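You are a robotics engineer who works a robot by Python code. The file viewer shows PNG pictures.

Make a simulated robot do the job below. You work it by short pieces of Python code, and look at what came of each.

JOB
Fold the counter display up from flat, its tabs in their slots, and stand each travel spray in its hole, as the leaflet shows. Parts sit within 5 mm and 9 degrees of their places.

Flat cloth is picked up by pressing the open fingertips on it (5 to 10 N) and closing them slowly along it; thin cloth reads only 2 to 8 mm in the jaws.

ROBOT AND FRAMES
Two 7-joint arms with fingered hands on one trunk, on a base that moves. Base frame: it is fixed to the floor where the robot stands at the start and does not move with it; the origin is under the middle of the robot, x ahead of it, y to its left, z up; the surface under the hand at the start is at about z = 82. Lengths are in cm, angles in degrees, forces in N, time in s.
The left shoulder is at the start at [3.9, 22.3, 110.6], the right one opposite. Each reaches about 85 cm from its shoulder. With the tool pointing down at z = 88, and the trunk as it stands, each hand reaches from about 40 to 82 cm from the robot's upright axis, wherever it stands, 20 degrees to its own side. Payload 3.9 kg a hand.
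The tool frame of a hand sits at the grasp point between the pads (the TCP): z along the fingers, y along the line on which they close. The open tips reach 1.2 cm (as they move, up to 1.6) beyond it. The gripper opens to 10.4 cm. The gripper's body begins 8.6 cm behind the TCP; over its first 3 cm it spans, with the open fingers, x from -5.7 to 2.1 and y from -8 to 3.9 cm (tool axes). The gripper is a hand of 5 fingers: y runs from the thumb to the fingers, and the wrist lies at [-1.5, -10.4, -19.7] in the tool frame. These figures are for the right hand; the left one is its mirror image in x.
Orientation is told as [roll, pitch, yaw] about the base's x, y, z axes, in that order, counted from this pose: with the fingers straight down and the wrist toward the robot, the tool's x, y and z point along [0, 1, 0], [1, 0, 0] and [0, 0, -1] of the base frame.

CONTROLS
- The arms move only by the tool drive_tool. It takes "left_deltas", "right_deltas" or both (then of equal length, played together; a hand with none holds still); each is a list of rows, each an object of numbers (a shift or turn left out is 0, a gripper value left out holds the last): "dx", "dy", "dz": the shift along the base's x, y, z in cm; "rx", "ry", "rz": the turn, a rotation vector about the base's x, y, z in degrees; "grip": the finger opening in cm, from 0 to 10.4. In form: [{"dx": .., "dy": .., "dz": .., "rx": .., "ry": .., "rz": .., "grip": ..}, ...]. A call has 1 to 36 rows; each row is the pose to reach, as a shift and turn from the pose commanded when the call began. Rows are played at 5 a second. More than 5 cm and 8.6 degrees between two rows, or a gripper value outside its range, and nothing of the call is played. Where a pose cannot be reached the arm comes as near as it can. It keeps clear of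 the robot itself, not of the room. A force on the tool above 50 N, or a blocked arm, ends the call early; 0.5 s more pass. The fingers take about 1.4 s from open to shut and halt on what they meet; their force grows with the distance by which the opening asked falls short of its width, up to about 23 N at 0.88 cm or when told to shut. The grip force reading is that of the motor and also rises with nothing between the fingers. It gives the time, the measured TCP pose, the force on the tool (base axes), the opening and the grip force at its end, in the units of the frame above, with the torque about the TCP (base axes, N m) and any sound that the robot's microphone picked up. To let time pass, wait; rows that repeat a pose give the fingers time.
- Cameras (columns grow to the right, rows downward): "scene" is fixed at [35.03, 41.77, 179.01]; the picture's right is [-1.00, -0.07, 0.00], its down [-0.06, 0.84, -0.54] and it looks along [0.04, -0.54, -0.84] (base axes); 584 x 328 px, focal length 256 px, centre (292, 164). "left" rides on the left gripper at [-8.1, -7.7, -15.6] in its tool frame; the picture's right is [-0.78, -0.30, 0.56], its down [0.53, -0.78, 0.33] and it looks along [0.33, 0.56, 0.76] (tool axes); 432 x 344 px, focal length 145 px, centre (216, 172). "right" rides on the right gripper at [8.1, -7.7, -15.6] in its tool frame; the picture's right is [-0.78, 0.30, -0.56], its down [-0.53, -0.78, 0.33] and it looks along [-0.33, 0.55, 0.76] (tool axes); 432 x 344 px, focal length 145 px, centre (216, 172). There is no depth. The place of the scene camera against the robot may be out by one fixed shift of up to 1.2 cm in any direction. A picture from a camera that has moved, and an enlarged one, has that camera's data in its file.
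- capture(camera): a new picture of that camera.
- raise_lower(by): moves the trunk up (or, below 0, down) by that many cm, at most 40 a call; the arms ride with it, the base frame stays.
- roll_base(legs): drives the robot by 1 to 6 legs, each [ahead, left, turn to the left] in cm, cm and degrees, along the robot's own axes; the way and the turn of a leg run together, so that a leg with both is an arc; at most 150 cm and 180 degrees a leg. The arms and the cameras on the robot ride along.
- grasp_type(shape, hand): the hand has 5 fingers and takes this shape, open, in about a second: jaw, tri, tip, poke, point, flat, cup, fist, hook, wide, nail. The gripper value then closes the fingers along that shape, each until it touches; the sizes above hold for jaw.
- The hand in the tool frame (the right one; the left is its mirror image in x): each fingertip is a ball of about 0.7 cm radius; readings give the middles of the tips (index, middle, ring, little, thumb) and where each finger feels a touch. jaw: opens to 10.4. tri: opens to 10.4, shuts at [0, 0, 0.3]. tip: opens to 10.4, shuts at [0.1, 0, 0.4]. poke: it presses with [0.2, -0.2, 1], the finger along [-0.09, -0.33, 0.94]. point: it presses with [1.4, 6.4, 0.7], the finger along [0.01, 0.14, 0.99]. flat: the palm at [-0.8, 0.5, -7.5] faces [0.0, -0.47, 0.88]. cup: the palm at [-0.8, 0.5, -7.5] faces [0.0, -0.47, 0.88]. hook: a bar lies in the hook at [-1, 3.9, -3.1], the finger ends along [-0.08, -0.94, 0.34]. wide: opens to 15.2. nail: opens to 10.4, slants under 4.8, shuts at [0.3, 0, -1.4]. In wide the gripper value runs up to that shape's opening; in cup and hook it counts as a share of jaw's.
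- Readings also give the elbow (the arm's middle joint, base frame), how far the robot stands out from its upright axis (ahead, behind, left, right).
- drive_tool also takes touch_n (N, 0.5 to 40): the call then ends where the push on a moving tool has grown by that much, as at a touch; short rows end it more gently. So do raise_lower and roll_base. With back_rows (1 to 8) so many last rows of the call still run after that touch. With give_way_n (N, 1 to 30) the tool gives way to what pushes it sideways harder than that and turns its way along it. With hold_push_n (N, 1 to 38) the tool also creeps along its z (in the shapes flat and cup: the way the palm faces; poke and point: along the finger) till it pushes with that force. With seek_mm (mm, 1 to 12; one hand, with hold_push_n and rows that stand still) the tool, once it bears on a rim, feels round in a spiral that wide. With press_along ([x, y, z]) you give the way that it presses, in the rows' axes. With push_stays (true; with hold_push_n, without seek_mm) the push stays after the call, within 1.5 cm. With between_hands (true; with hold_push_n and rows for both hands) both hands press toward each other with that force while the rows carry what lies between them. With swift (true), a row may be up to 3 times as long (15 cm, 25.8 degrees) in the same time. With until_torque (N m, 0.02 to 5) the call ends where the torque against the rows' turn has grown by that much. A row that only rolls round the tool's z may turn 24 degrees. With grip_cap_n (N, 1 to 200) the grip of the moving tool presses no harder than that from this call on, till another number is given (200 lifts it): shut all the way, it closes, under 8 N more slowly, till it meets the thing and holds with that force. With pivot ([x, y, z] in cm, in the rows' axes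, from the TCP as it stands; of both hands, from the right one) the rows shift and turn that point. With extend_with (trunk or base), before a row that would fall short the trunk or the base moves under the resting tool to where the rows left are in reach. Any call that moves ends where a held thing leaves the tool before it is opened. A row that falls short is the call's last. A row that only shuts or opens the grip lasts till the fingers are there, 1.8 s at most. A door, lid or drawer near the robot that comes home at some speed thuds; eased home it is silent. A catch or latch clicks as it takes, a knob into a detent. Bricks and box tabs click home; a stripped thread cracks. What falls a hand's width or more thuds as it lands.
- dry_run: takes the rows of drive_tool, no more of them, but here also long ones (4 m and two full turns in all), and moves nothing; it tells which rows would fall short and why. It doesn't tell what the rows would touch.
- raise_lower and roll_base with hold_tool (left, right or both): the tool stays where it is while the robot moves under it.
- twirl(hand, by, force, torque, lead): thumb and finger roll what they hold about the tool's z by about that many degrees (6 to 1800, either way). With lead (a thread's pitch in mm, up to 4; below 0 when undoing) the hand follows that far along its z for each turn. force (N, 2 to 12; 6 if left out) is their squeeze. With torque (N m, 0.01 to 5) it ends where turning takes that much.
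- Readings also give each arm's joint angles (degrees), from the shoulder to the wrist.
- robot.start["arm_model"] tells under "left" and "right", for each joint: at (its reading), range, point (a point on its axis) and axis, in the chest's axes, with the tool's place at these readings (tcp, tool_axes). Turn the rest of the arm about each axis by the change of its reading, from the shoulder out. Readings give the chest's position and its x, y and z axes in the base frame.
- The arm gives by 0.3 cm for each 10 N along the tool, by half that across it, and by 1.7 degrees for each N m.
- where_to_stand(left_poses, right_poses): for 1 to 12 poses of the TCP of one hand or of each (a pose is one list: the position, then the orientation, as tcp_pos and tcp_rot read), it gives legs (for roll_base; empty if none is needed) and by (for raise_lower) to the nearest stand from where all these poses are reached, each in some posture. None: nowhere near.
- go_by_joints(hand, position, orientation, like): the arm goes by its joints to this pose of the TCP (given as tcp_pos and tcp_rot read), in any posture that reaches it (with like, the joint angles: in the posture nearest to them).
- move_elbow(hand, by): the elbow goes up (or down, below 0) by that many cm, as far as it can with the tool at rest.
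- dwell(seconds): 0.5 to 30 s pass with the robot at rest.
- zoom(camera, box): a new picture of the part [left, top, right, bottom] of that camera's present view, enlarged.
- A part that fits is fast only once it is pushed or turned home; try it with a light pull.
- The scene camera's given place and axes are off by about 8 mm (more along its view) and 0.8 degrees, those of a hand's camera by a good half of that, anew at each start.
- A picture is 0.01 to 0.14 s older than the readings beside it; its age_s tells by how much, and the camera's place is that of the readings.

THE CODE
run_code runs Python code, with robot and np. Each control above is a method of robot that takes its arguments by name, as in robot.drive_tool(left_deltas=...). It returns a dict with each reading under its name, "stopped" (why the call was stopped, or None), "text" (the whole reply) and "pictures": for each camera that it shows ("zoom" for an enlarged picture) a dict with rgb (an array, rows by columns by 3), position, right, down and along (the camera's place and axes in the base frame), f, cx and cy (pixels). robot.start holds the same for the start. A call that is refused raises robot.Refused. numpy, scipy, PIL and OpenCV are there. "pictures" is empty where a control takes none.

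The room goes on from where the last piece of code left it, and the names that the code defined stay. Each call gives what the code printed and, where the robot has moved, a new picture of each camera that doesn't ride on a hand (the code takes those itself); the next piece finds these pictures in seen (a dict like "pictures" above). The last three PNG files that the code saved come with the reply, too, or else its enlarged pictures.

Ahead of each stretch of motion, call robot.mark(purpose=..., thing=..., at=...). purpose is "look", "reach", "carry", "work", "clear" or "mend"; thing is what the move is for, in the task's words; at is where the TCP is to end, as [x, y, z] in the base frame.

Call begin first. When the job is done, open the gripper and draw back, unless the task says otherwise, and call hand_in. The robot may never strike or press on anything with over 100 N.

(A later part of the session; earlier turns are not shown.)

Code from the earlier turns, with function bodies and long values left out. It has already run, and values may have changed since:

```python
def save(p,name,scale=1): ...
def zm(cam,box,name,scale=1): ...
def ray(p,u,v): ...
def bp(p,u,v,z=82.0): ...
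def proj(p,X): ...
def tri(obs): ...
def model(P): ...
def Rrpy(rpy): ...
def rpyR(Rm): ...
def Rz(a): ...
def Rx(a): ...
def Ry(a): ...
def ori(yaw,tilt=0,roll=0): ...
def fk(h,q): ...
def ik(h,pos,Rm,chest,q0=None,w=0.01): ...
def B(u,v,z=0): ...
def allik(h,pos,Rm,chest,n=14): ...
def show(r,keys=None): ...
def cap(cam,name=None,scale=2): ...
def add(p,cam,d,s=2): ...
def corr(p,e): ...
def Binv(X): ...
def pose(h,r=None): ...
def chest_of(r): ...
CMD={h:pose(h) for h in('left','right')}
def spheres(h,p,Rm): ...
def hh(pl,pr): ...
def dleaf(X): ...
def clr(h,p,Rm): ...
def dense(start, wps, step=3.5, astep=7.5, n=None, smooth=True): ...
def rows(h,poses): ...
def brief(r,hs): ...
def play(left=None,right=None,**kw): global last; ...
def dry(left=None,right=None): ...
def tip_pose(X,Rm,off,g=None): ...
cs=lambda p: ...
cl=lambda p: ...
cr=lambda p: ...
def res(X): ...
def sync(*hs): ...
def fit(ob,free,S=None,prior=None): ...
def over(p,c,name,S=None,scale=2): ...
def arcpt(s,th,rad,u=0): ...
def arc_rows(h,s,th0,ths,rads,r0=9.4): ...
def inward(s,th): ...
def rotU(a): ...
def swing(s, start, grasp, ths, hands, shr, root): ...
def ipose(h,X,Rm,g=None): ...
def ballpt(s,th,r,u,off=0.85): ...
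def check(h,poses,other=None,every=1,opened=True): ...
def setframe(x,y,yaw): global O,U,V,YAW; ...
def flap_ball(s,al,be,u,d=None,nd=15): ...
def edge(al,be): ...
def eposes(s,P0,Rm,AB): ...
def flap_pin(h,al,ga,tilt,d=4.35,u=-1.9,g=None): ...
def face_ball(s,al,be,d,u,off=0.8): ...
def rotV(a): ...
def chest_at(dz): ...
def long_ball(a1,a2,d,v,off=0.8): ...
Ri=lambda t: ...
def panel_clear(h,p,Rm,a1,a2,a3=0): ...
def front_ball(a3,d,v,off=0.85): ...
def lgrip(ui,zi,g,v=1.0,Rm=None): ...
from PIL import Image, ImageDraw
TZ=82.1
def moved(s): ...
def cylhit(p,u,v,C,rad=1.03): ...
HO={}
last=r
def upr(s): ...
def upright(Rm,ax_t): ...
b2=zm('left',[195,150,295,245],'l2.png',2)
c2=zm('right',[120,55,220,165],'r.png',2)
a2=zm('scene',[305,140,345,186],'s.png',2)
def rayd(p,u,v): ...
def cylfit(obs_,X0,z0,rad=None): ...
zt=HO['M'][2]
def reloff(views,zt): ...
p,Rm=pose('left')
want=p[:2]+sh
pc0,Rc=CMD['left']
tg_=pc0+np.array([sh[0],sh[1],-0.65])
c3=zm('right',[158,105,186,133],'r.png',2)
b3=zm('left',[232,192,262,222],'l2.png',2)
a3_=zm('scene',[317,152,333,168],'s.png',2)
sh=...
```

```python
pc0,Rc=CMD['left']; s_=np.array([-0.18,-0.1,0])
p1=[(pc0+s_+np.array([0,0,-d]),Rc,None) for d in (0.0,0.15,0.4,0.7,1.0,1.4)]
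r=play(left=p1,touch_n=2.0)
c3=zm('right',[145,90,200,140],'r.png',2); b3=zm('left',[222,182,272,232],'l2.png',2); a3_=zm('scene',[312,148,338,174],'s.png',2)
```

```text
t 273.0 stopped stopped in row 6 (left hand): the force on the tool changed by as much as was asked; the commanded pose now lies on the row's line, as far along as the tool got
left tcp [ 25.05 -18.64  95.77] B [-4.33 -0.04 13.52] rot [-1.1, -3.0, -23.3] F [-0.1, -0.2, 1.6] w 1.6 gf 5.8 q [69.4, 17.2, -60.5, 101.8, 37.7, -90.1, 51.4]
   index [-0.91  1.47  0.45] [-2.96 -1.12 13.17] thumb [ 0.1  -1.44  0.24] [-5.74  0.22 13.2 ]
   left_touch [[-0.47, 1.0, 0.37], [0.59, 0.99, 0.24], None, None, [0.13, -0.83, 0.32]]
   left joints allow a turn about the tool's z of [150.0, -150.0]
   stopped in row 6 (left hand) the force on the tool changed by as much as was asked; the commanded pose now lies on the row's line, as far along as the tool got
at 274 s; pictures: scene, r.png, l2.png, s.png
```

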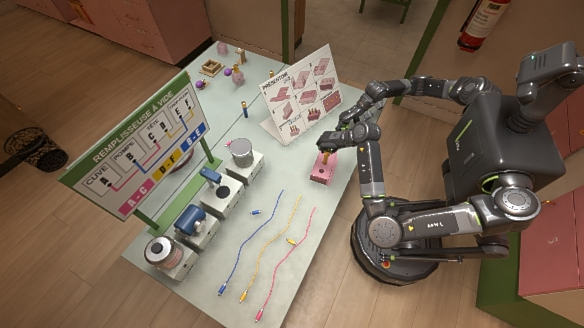

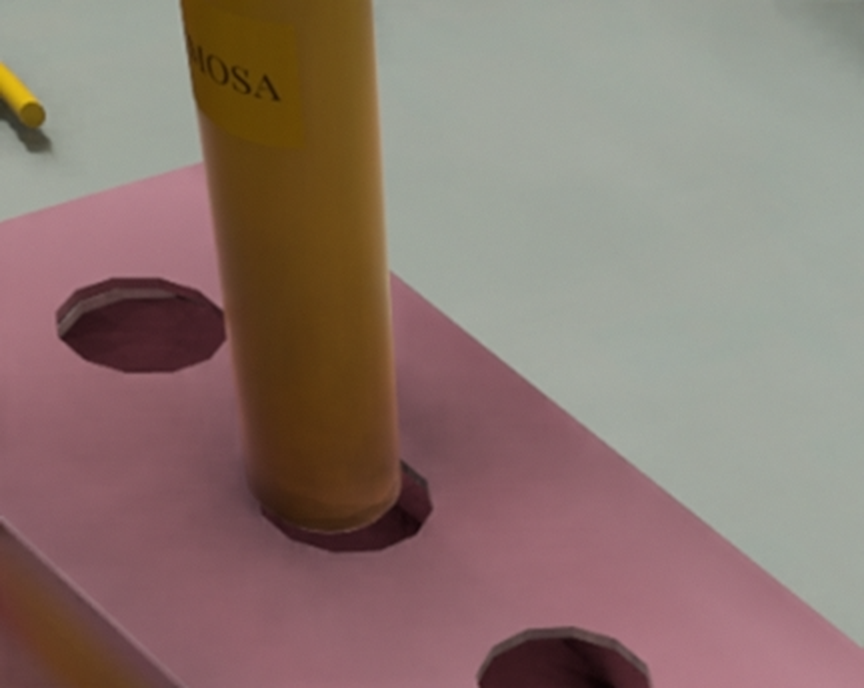

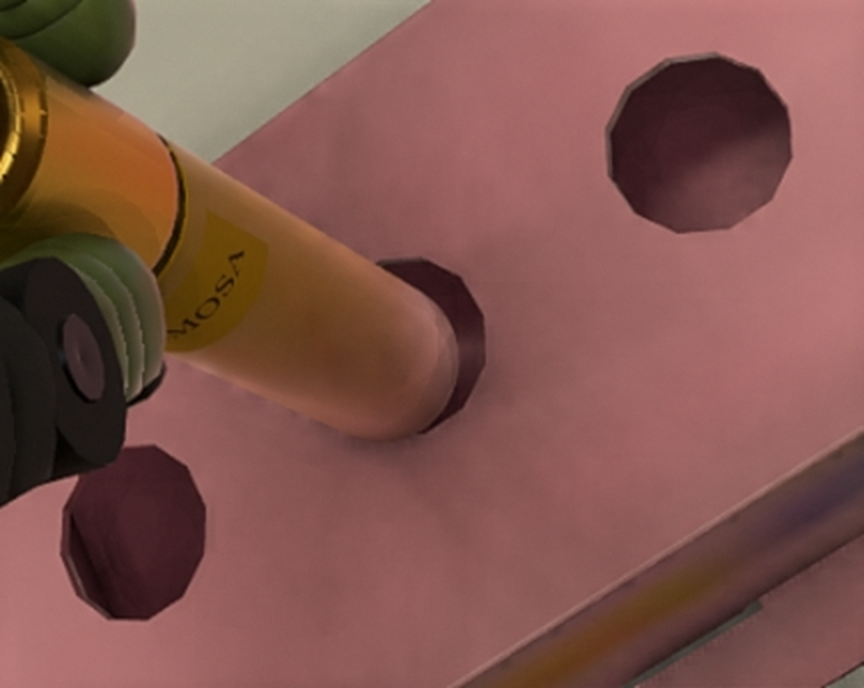

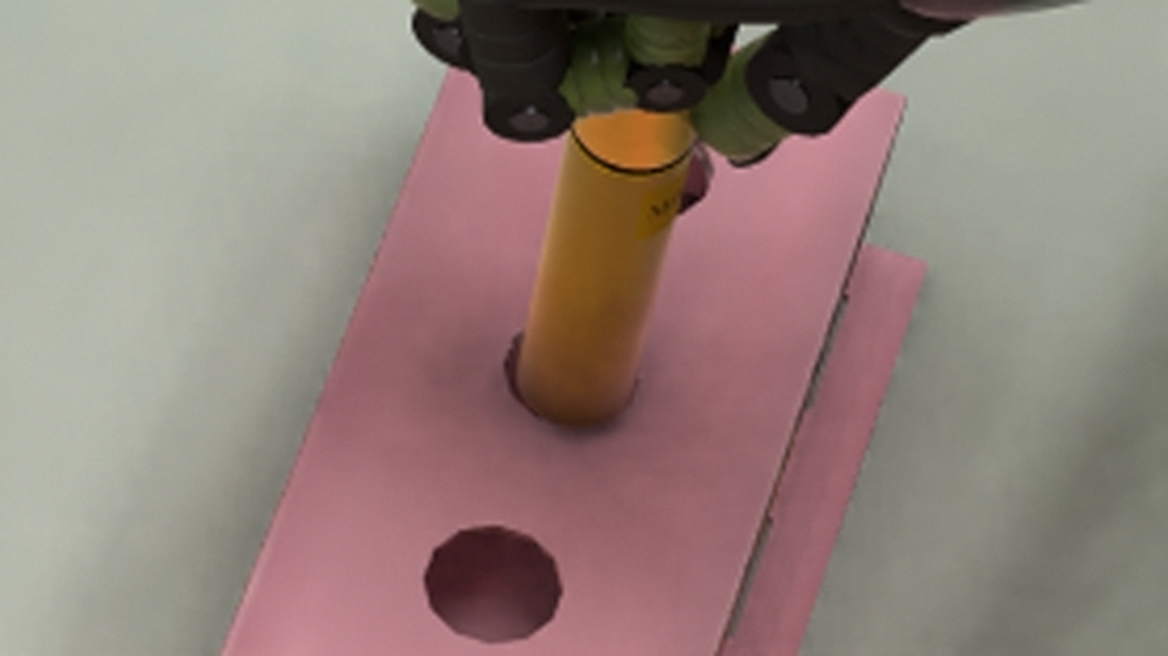

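```python
pc0,Rc=CMD['left']; s_=np.array([0.1,-0.32,0.2])
r=play(left=[(pc0+np.array([0,0,0.2]),Rc,None),(pc0+s_,Rc,None)])
c3=zm('right',[145,90,200,140],'r.png',2); b3=zm('left',[222,182,272,232],'l2.png',2); a3_=zm('scene',[312,148,338,174],'s.png',2)
```

```text
t 276.3 stopped None
left tcp [ 25.41 -18.94  95.93] B [-3.9  -0.22 13.68] rot [-1.0, -2.8, -23.2] F [0.4, 0.2, -1.2] w 1.55 gf 6.2 q [69.8, 16.8, -60.5, 101.1, 37.8, -90.1, 51.2]
   index [-0.91  1.47  0.45] [-2.52 -1.3  13.32] thumb [ 0.1  -1.44  0.24] [-5.31  0.03 13.37]
   left_touch [[-0.48, 1.02, 0.28], [0.64, 1.0, 0.32], None, None, [0.08, -0.75, 0.27]]
   left joints allow a turn about the tool's z of [150.0, -140.0]
at 277 s; pictures: scene, r.png, l2.png, s.png
```

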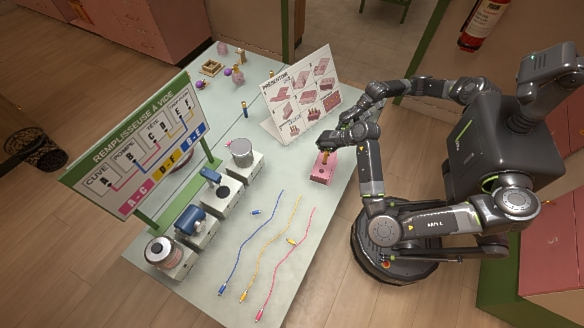

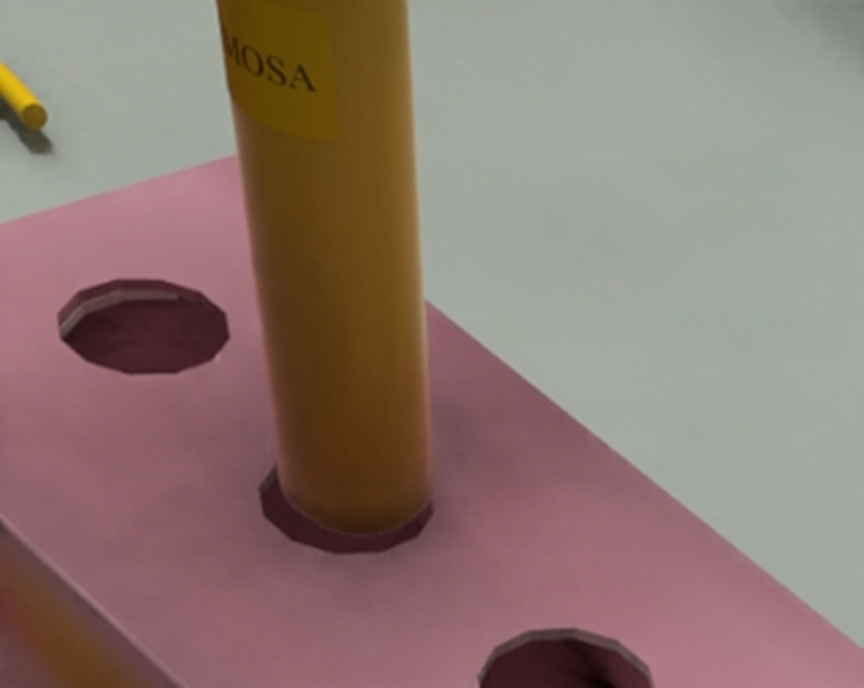

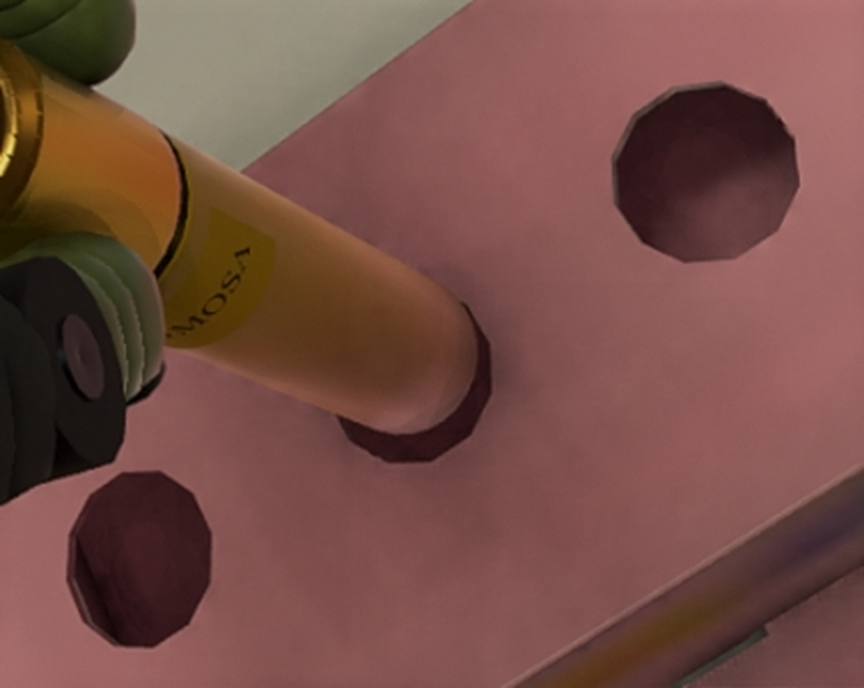

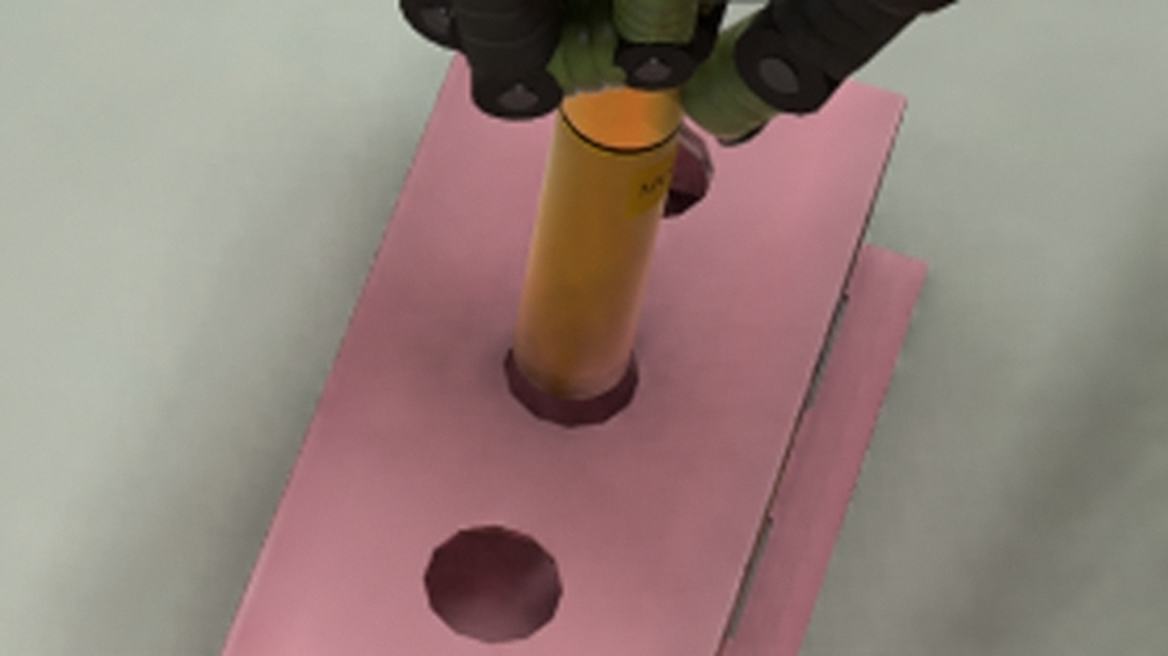

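```python
pc0,Rc=CMD['left']
r=play(left=[(pc0+np.array([0,0.15,-0.05]),Rc,None),(pc0+np.array([0,0.19,-0.25]),Rc,None)])
c3=zm('right',[145,90,200,140],'r.png',2); b3=zm('left',[222,182,272,232],'l2.png',2); a3_=zm('scene',[312,148,338,174],'s.png',2)
```

```text
t 279.6 stopped None
left tcp [ 25.37 -18.75  95.88] B [-3.99 -0.05 13.63] rot [-1.1, -2.8, -23.4] F [0.8, -0.7, 0.1] w 1.55 gf 5.9 q [69.5, 16.9, -60.5, 101.1, 37.6, -89.7, 51.0]
   index [-0.91  1.47  0.45] [-2.62 -1.14 13.27] thumb [ 0.1  -1.44  0.24] [-5.4   0.21 13.32]
   left_touch [[-0.56, 1.02, 0.33], [0.61, 1.01, 0.28], None, None, [0.15, -0.8, 0.27]]
   left joints allow a turn about the tool's z of [150.0, -140.0]
at 280 s; pictures: scene, r.png, l2.png, s.png
```

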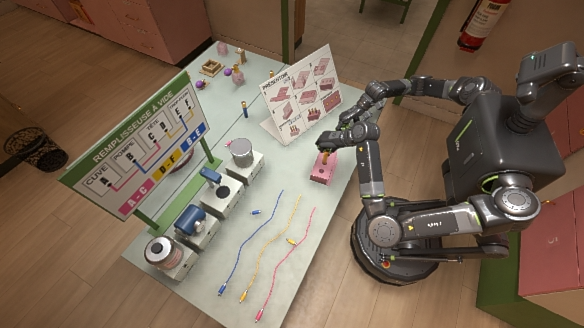

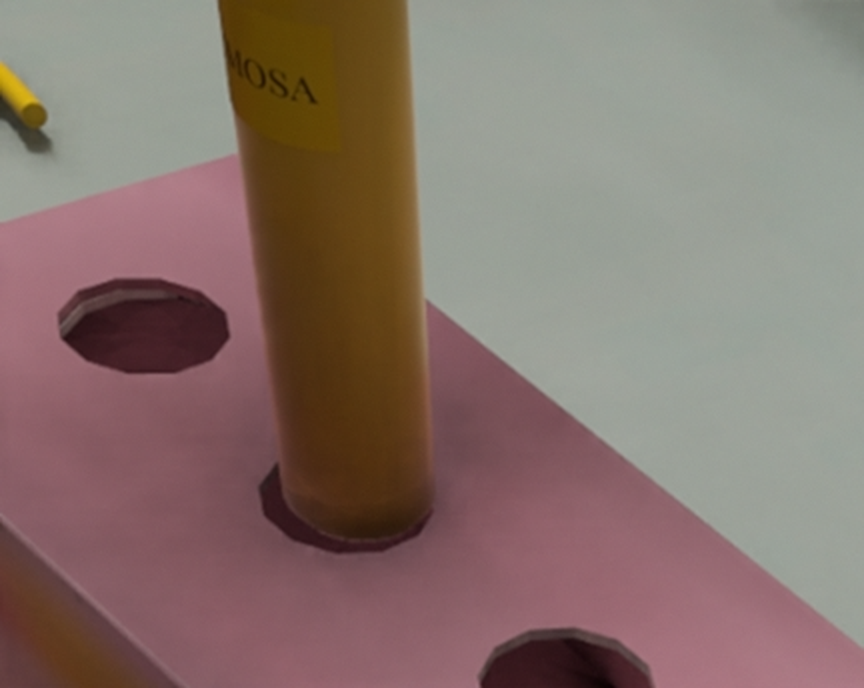

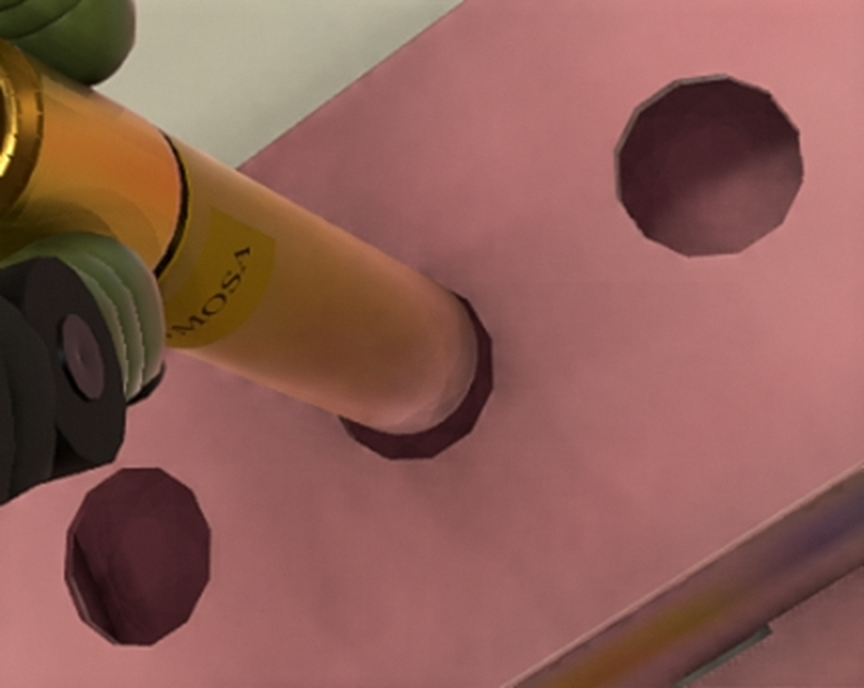

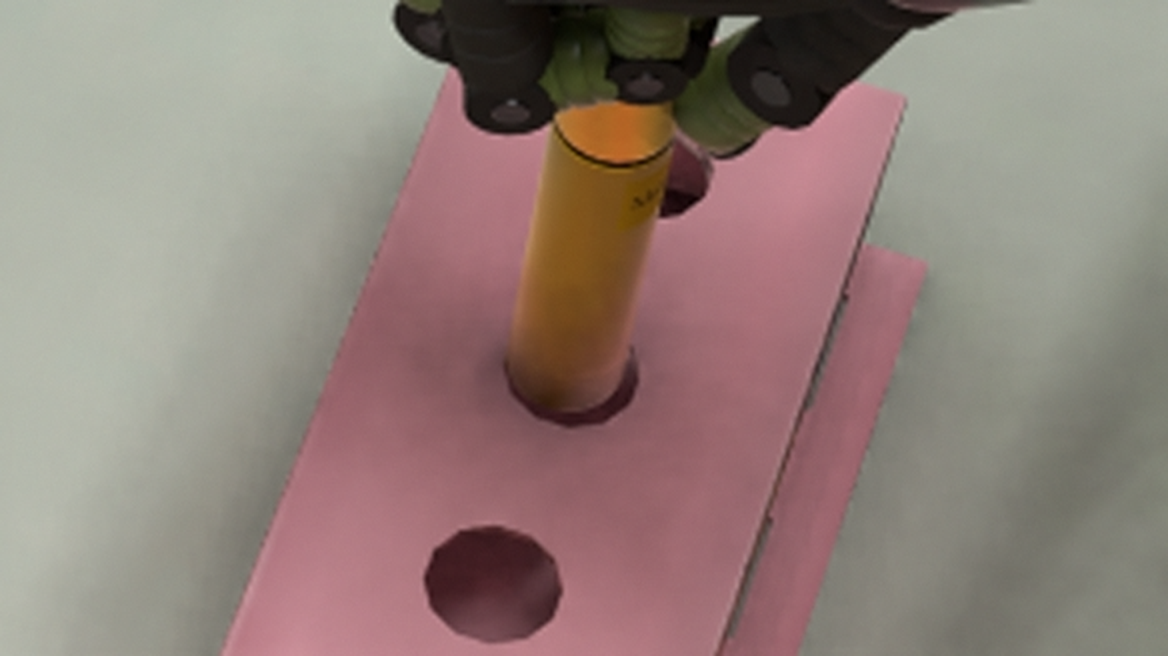

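```python
pc0,Rc=CMD['left']; s_=np.array([-0.05,0.1,0]); z0=pose('left')[0][2]
p1=[(pc0+s_+np.array([0,0,-d]),Rc,None) for d in (0.08,0.3,0.6,1.0,1.5,2.0,2.5,3.0,3.5,3.9,4.2,4.45,4.65)]
r=play(left=p1,touch_n=2.5)
c3=zm('right',[130,70,215,160],'r.png',2); b3=zm('left',[190,150,300,250],'l2.png',2); a3_=zm('scene',[305,142,345,188],'s.png',2)
```

```text
t 285.6 stopped stopped in row 13 (left hand): the force on the tool changed by as much as was asked; the commanded pose now lies on the row's line, as far along as the tool got
left tcp [ 25.25 -18.7   91.23] B [-4.12 -0.04  8.98] rot [-1.1, -2.8, -23.4] F [0.0, 0.0, 1.2] w 1.56 gf 6.2 q [64.8, 17.9, -62.8, 100.9, 33.4, -85.4, 51.6]
   index [-0.91  1.47  0.45] [-2.75 -1.12  8.62] thumb [ 0.1  -1.44  0.24] [-5.53  0.22  8.67]
   left_touch [[-0.5, 1.03, 0.34], [0.68, 0.99, 0.28], None, None, [0.01, -0.82, 0.25]]
   left joints allow a turn about the tool's z of [150.0, -150.0]
   stopped in row 13 (left hand) the force on the tool changed by as much as was asked; the commanded pose now lies on the row's line, as far along as the tool got
at 286 s; pictures: scene, r.png, l2.png, s.png
```

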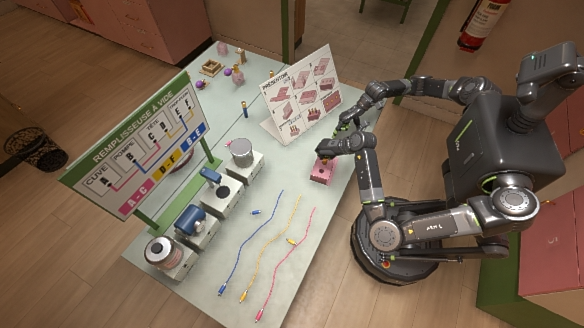

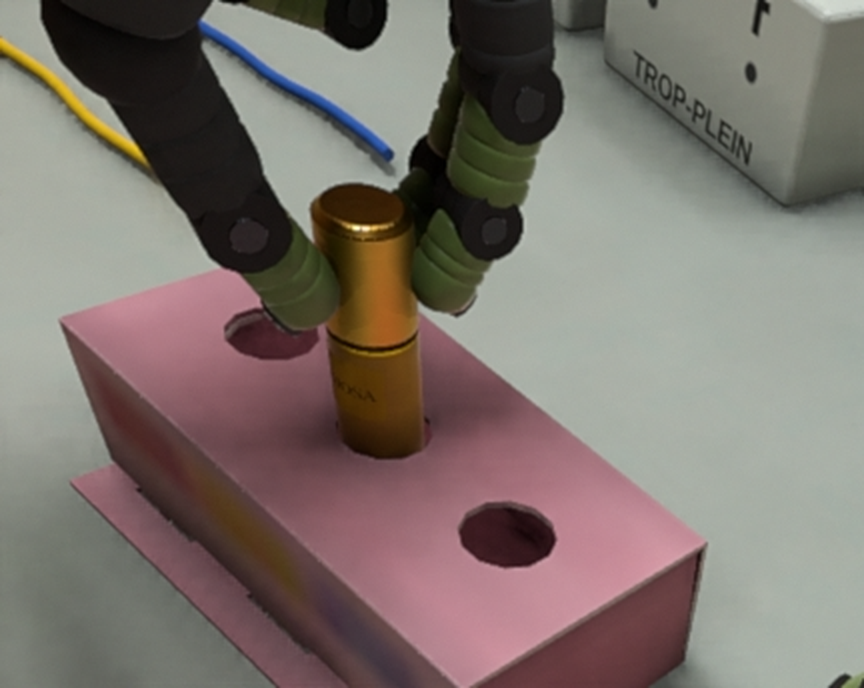

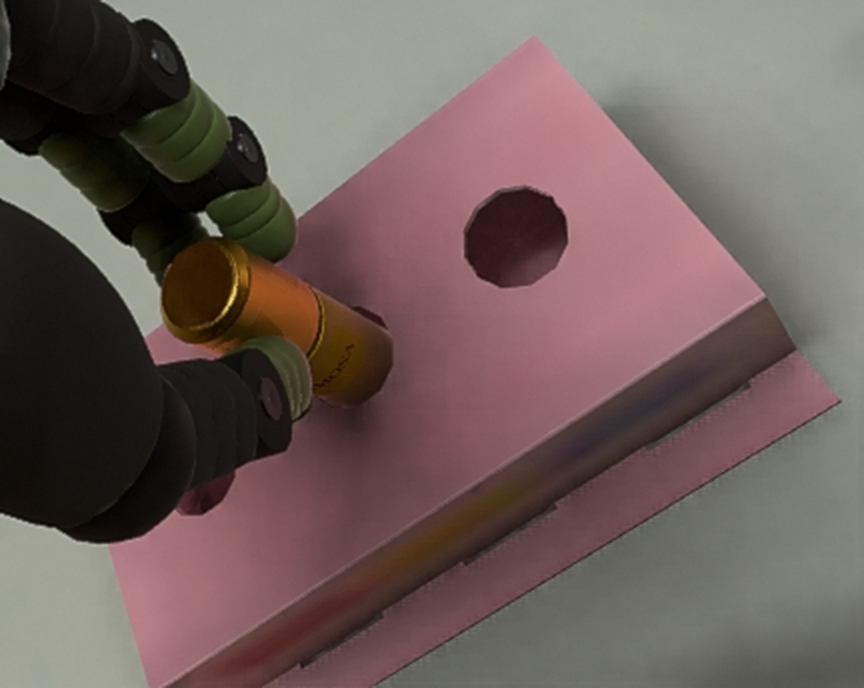

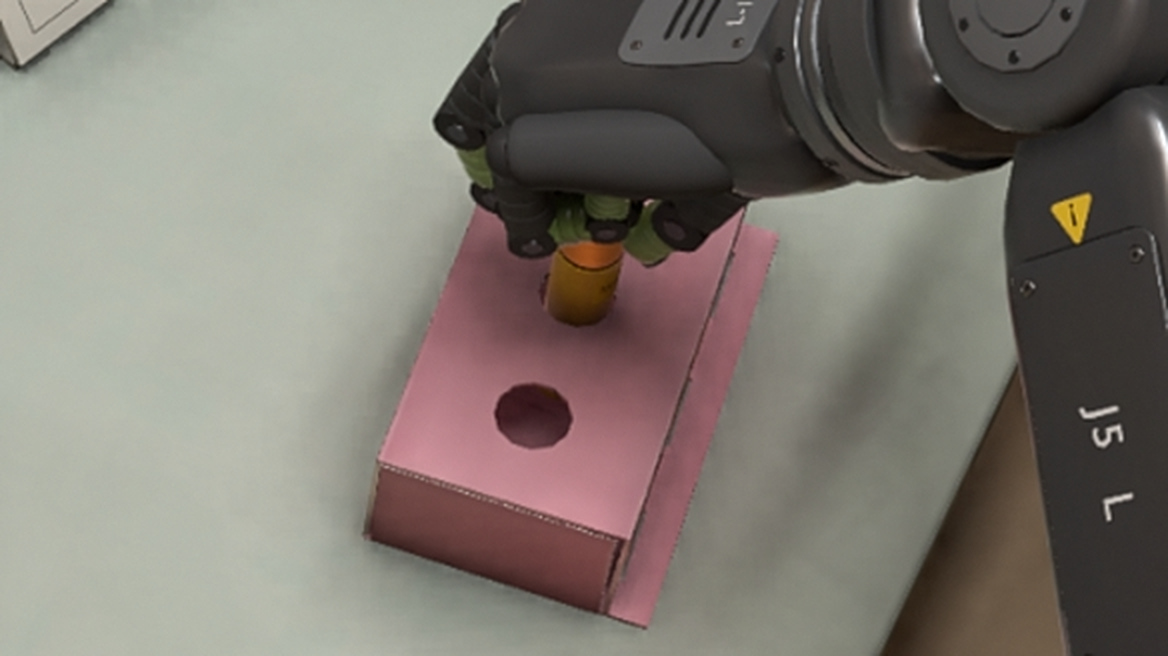

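```python
pc0,Rc=CMD['left']
robot.mark(purpose='clear',thing='yellow travel spray',at=list(map(float,pc0+np.array([0,0,6]))))
p1=[(pc0,Rc,g) for g in (2.6,3.8,4.8)]+[(pc0+np.array([0,0,d]),Rc,g) for d,g in ((0.8,5.4),(2.4,6),(4.4,6),(5.8,6),(6.3,6))]
r=play(left=p1)
c3=zm('right',[130,70,215,160],'r.png',2)
a=zm('scene',[180,0,480,170],'s.png',2); b=cap('left','l.png')
```

```text
t 289.8 stopped None
left tcp [ 25.28 -18.46  97.51] B [-4.16  0.2  15.26] rot [-1.1, -2.8, -23.4] F [-0.4, -1.0, -0.6] w 5.82 gf 0.0 q [70.5, 16.6, -58.5, 101.5, 38.7, -92.0, 50.1]
   index [-0.95  3.78  0.39] [-0.51 -1.19 15.07] thumb [ 0.05 -3.87  0.3 ] [-7.98  0.69 14.77]
   left joints allow a turn about the tool's z of [140.0, -140.0]
at 291 s; pictures: scene, r.png, s.png, l.png
```

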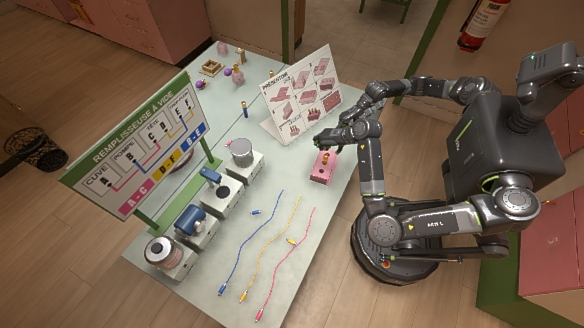

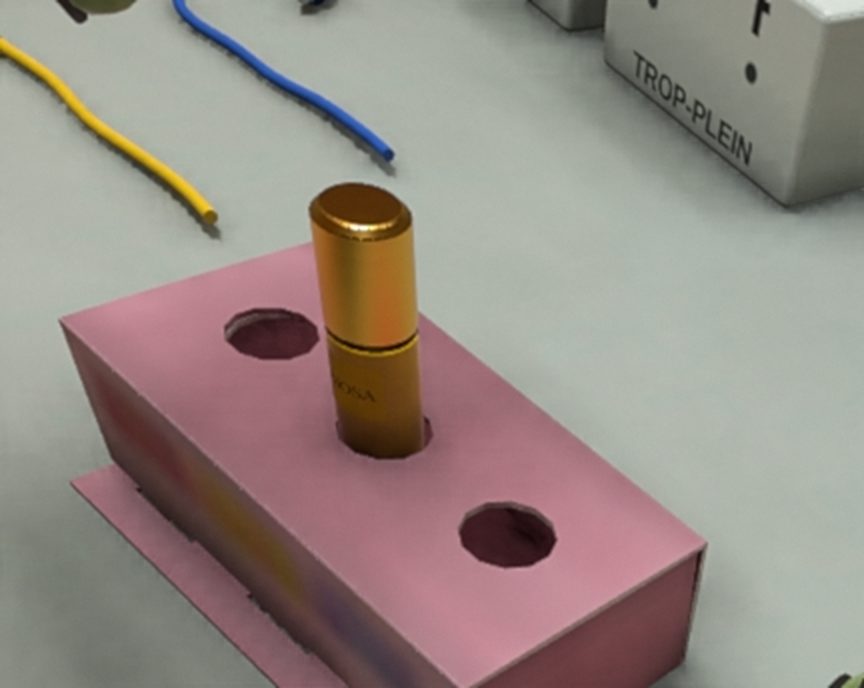

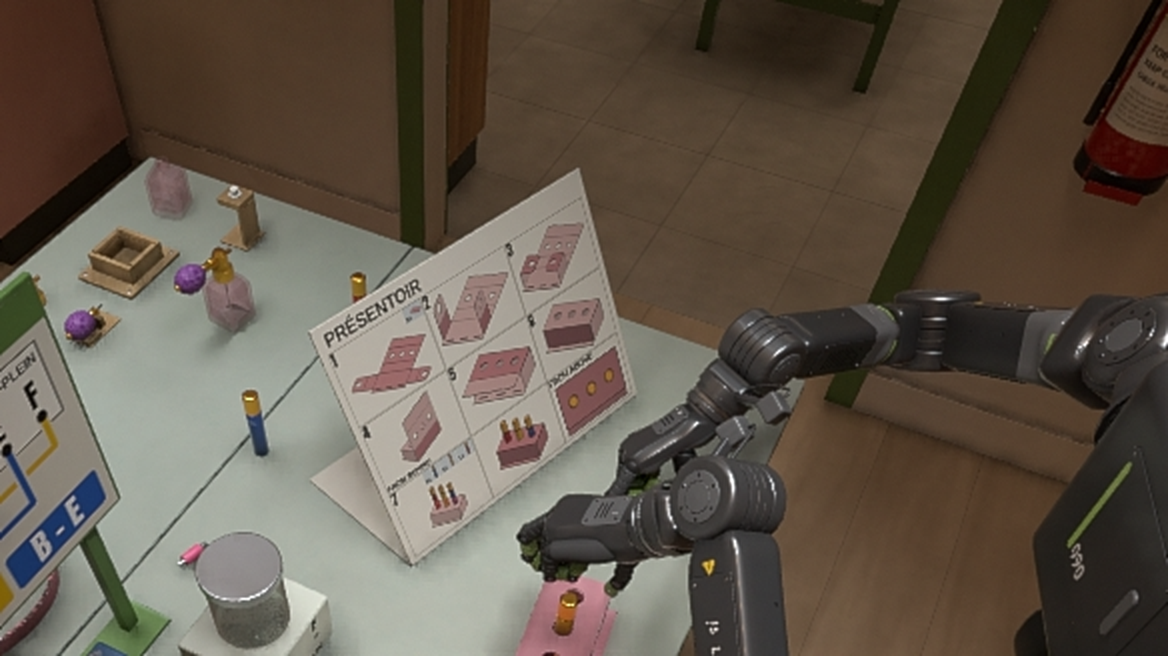

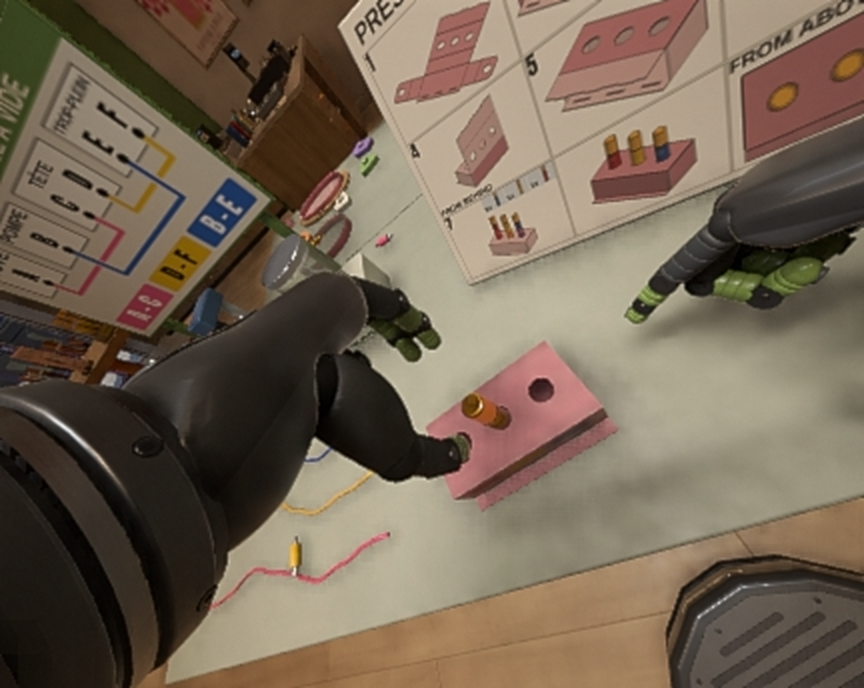

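```python
NN=np.array([0.916,-0.40,0]); NN/=np.linalg.norm(NN); TT=np.array([-NN[1],NN[0],0]); OE=np.array([2.9,-39.2,0])
def nt(X): X=np.array(list(X)+[0]*(3-len(X)),float); return np.array([(X-OE)@NN,(X-OE)@TT,X[2]]).round(1)
def NT(n,t,z=0): return OE+NN*n+TT*t+np.array([0,0,z])
for nm_,(u,v) in dict(doorR=(826,402),doorR2=(853,408),wallR=(1045,492),thr1=(615,297),thr2=(720,335),cab=(135,165),cab2=(0,265),skirt=(395,235)).items(): print(nm_,nt(bp(cs(a),u/2,v/2,0)))
for nm_,(u,v) in dict(tabFar=(150,158),tabSeam=(412,247),tab1=(622,320),tab2=(720,355),tab3=(800,385)).items(): print(nm_,nt(bp(cs(a),u/2,v/2,TZ)))
for z in (40,60,80,100): print('ext',z,nt(bp(cs(a),1110/2,195/2,z)))
print('robot',nt(last['robot x, y, heading'][:2]),last['robot x, y, heading'],last['stands out'],np.degrees(np.arctan2(NN[1],NN[0])))
print(nt([64.35,-46.45]),nt([53.8,-69.7]),nt(HO['M']))
full=cap('scene','sc.png'); c=cap('right','r.png')
Image.fromarray(robot.start['pictures']['scene']['rgb']).resize((1168,656),Image.BICUBIC).save('st.png')
```

```text
doorR [  -3.5 -121.8    0. ]
doorR2 [ -10.1 -122.9    0. ]
wallR [ -57.4 -116.5    0. ]
thr1 [  58.8 -134.6    0. ]
thr2 [  28.3 -133.2    0. ]
cab [ 213.5 -123.5    0. ]
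cab2 [217.5 -66.6   0. ]
skirt [ 125.6 -130.4    0. ]
tabFar [112.4 -29.   82.1]
tabSeam [ 62.3 -28.6  82.1]
tab1 [ 27.4 -28.   82.1]
tab2 [ 12.5 -27.5  82.1]
tab3 [  0.8 -26.9  82.1]
ext 40 [ -43.  -171.9   40. ]
ext 60 [ -37.2 -134.3   60. ]
ext 80 [-31.4 -96.7  80. ]
ext 100 [-25.6 -59.1 100. ]
robot [-38.   13.7   0. ] [-26.46, -11.48, -7.1] [59.2, 38.5, 36.8, 55.0] -23.58999017074331
[59.2 17.9  0. ] [58.9 -7.6  0. ] [12.6 27.8 86.9]
at 293 s; pictures: sc.png, r.png, st.png
```

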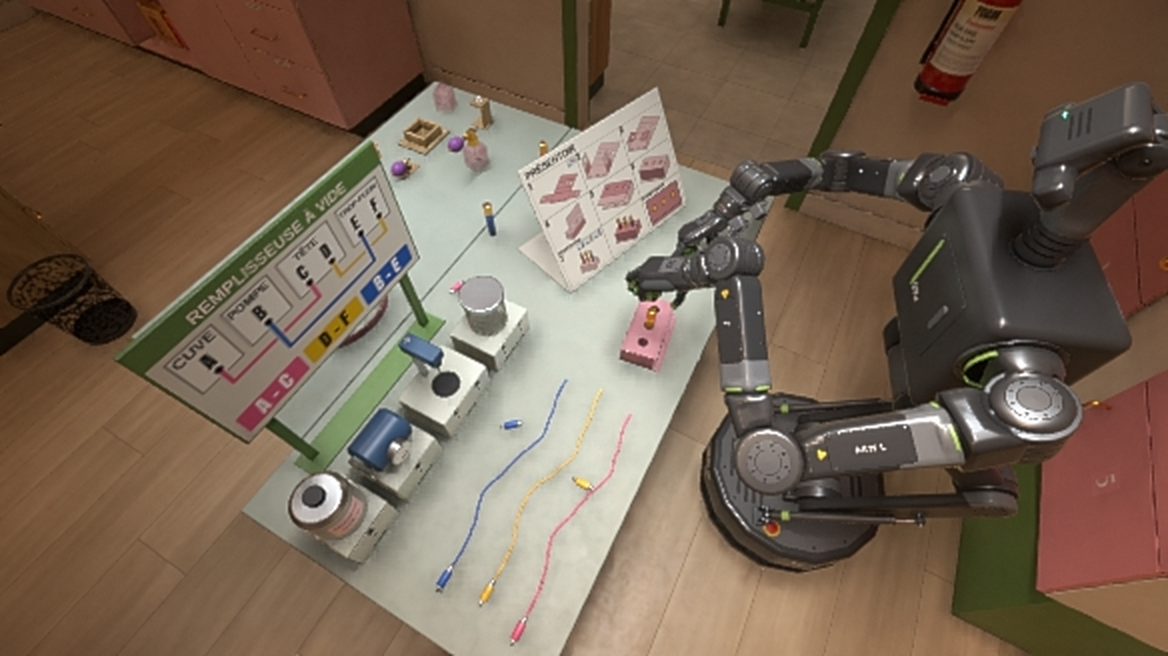

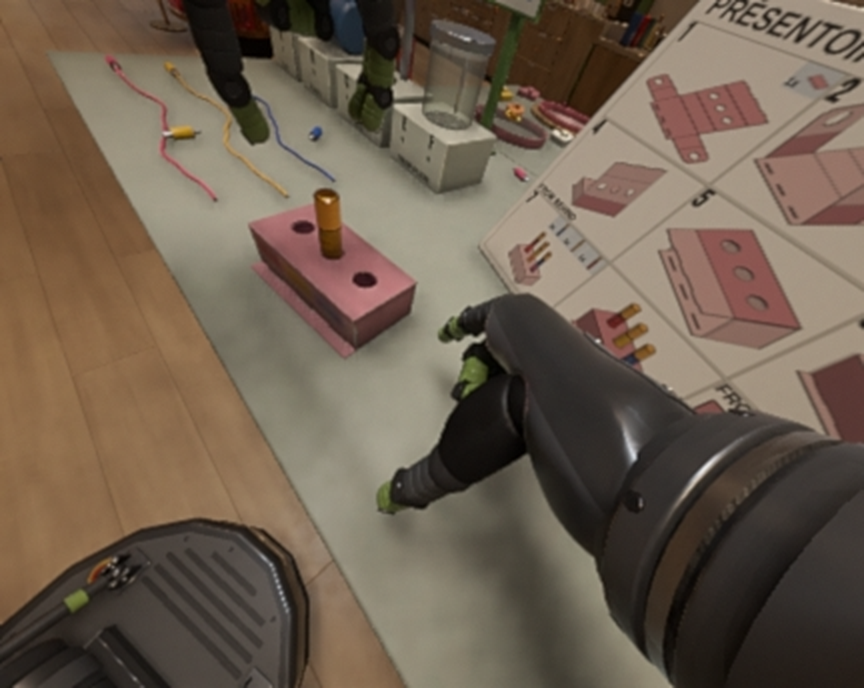

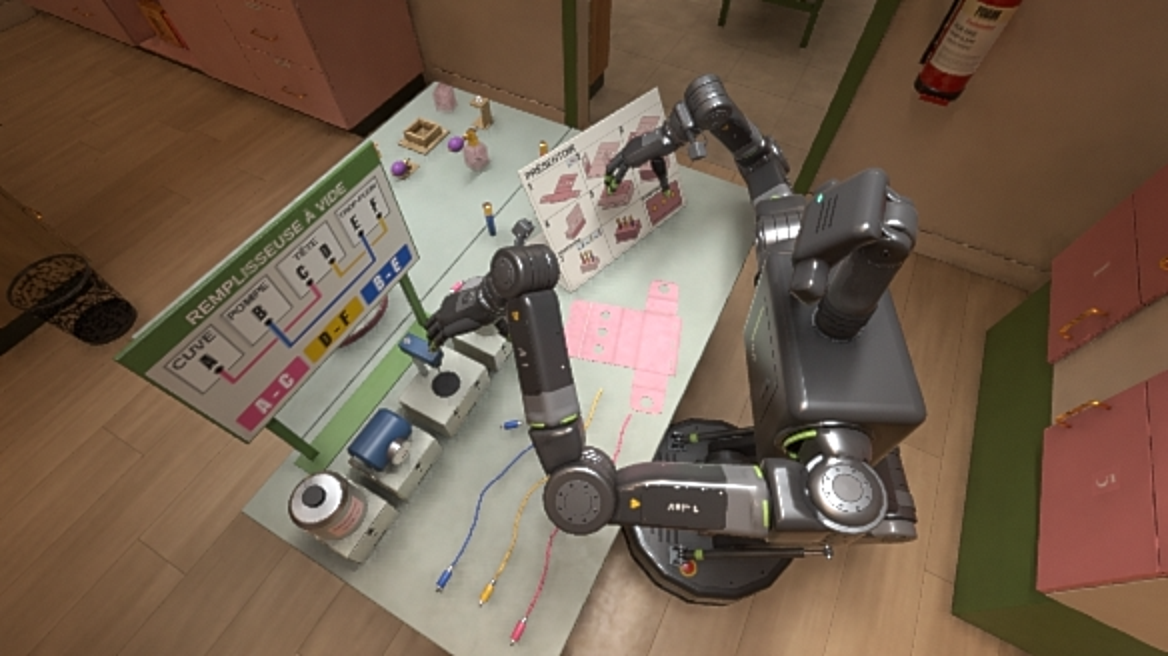

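```python
bz=zm('scene',[232,96,258,122],'s.png',2)
rz=zm('scene',[258,64,286,86],'r.png',2)
print(robot.start['pictures'].keys())
ims=[Image.fromarray(robot.start['pictures'][k]['rgb']).resize((864,688),Image.BICUBIC) for k in ('left','right')]
im=Image.new('RGB',(1728,688)); im.paste(ims[0],(0,0)); im.paste(ims[1],(864,0)); im.save('st.png')
```

```text
dict_keys(['scene', 'right', 'left'])
at 295 s; pictures: s.png, r.png, st.png
```

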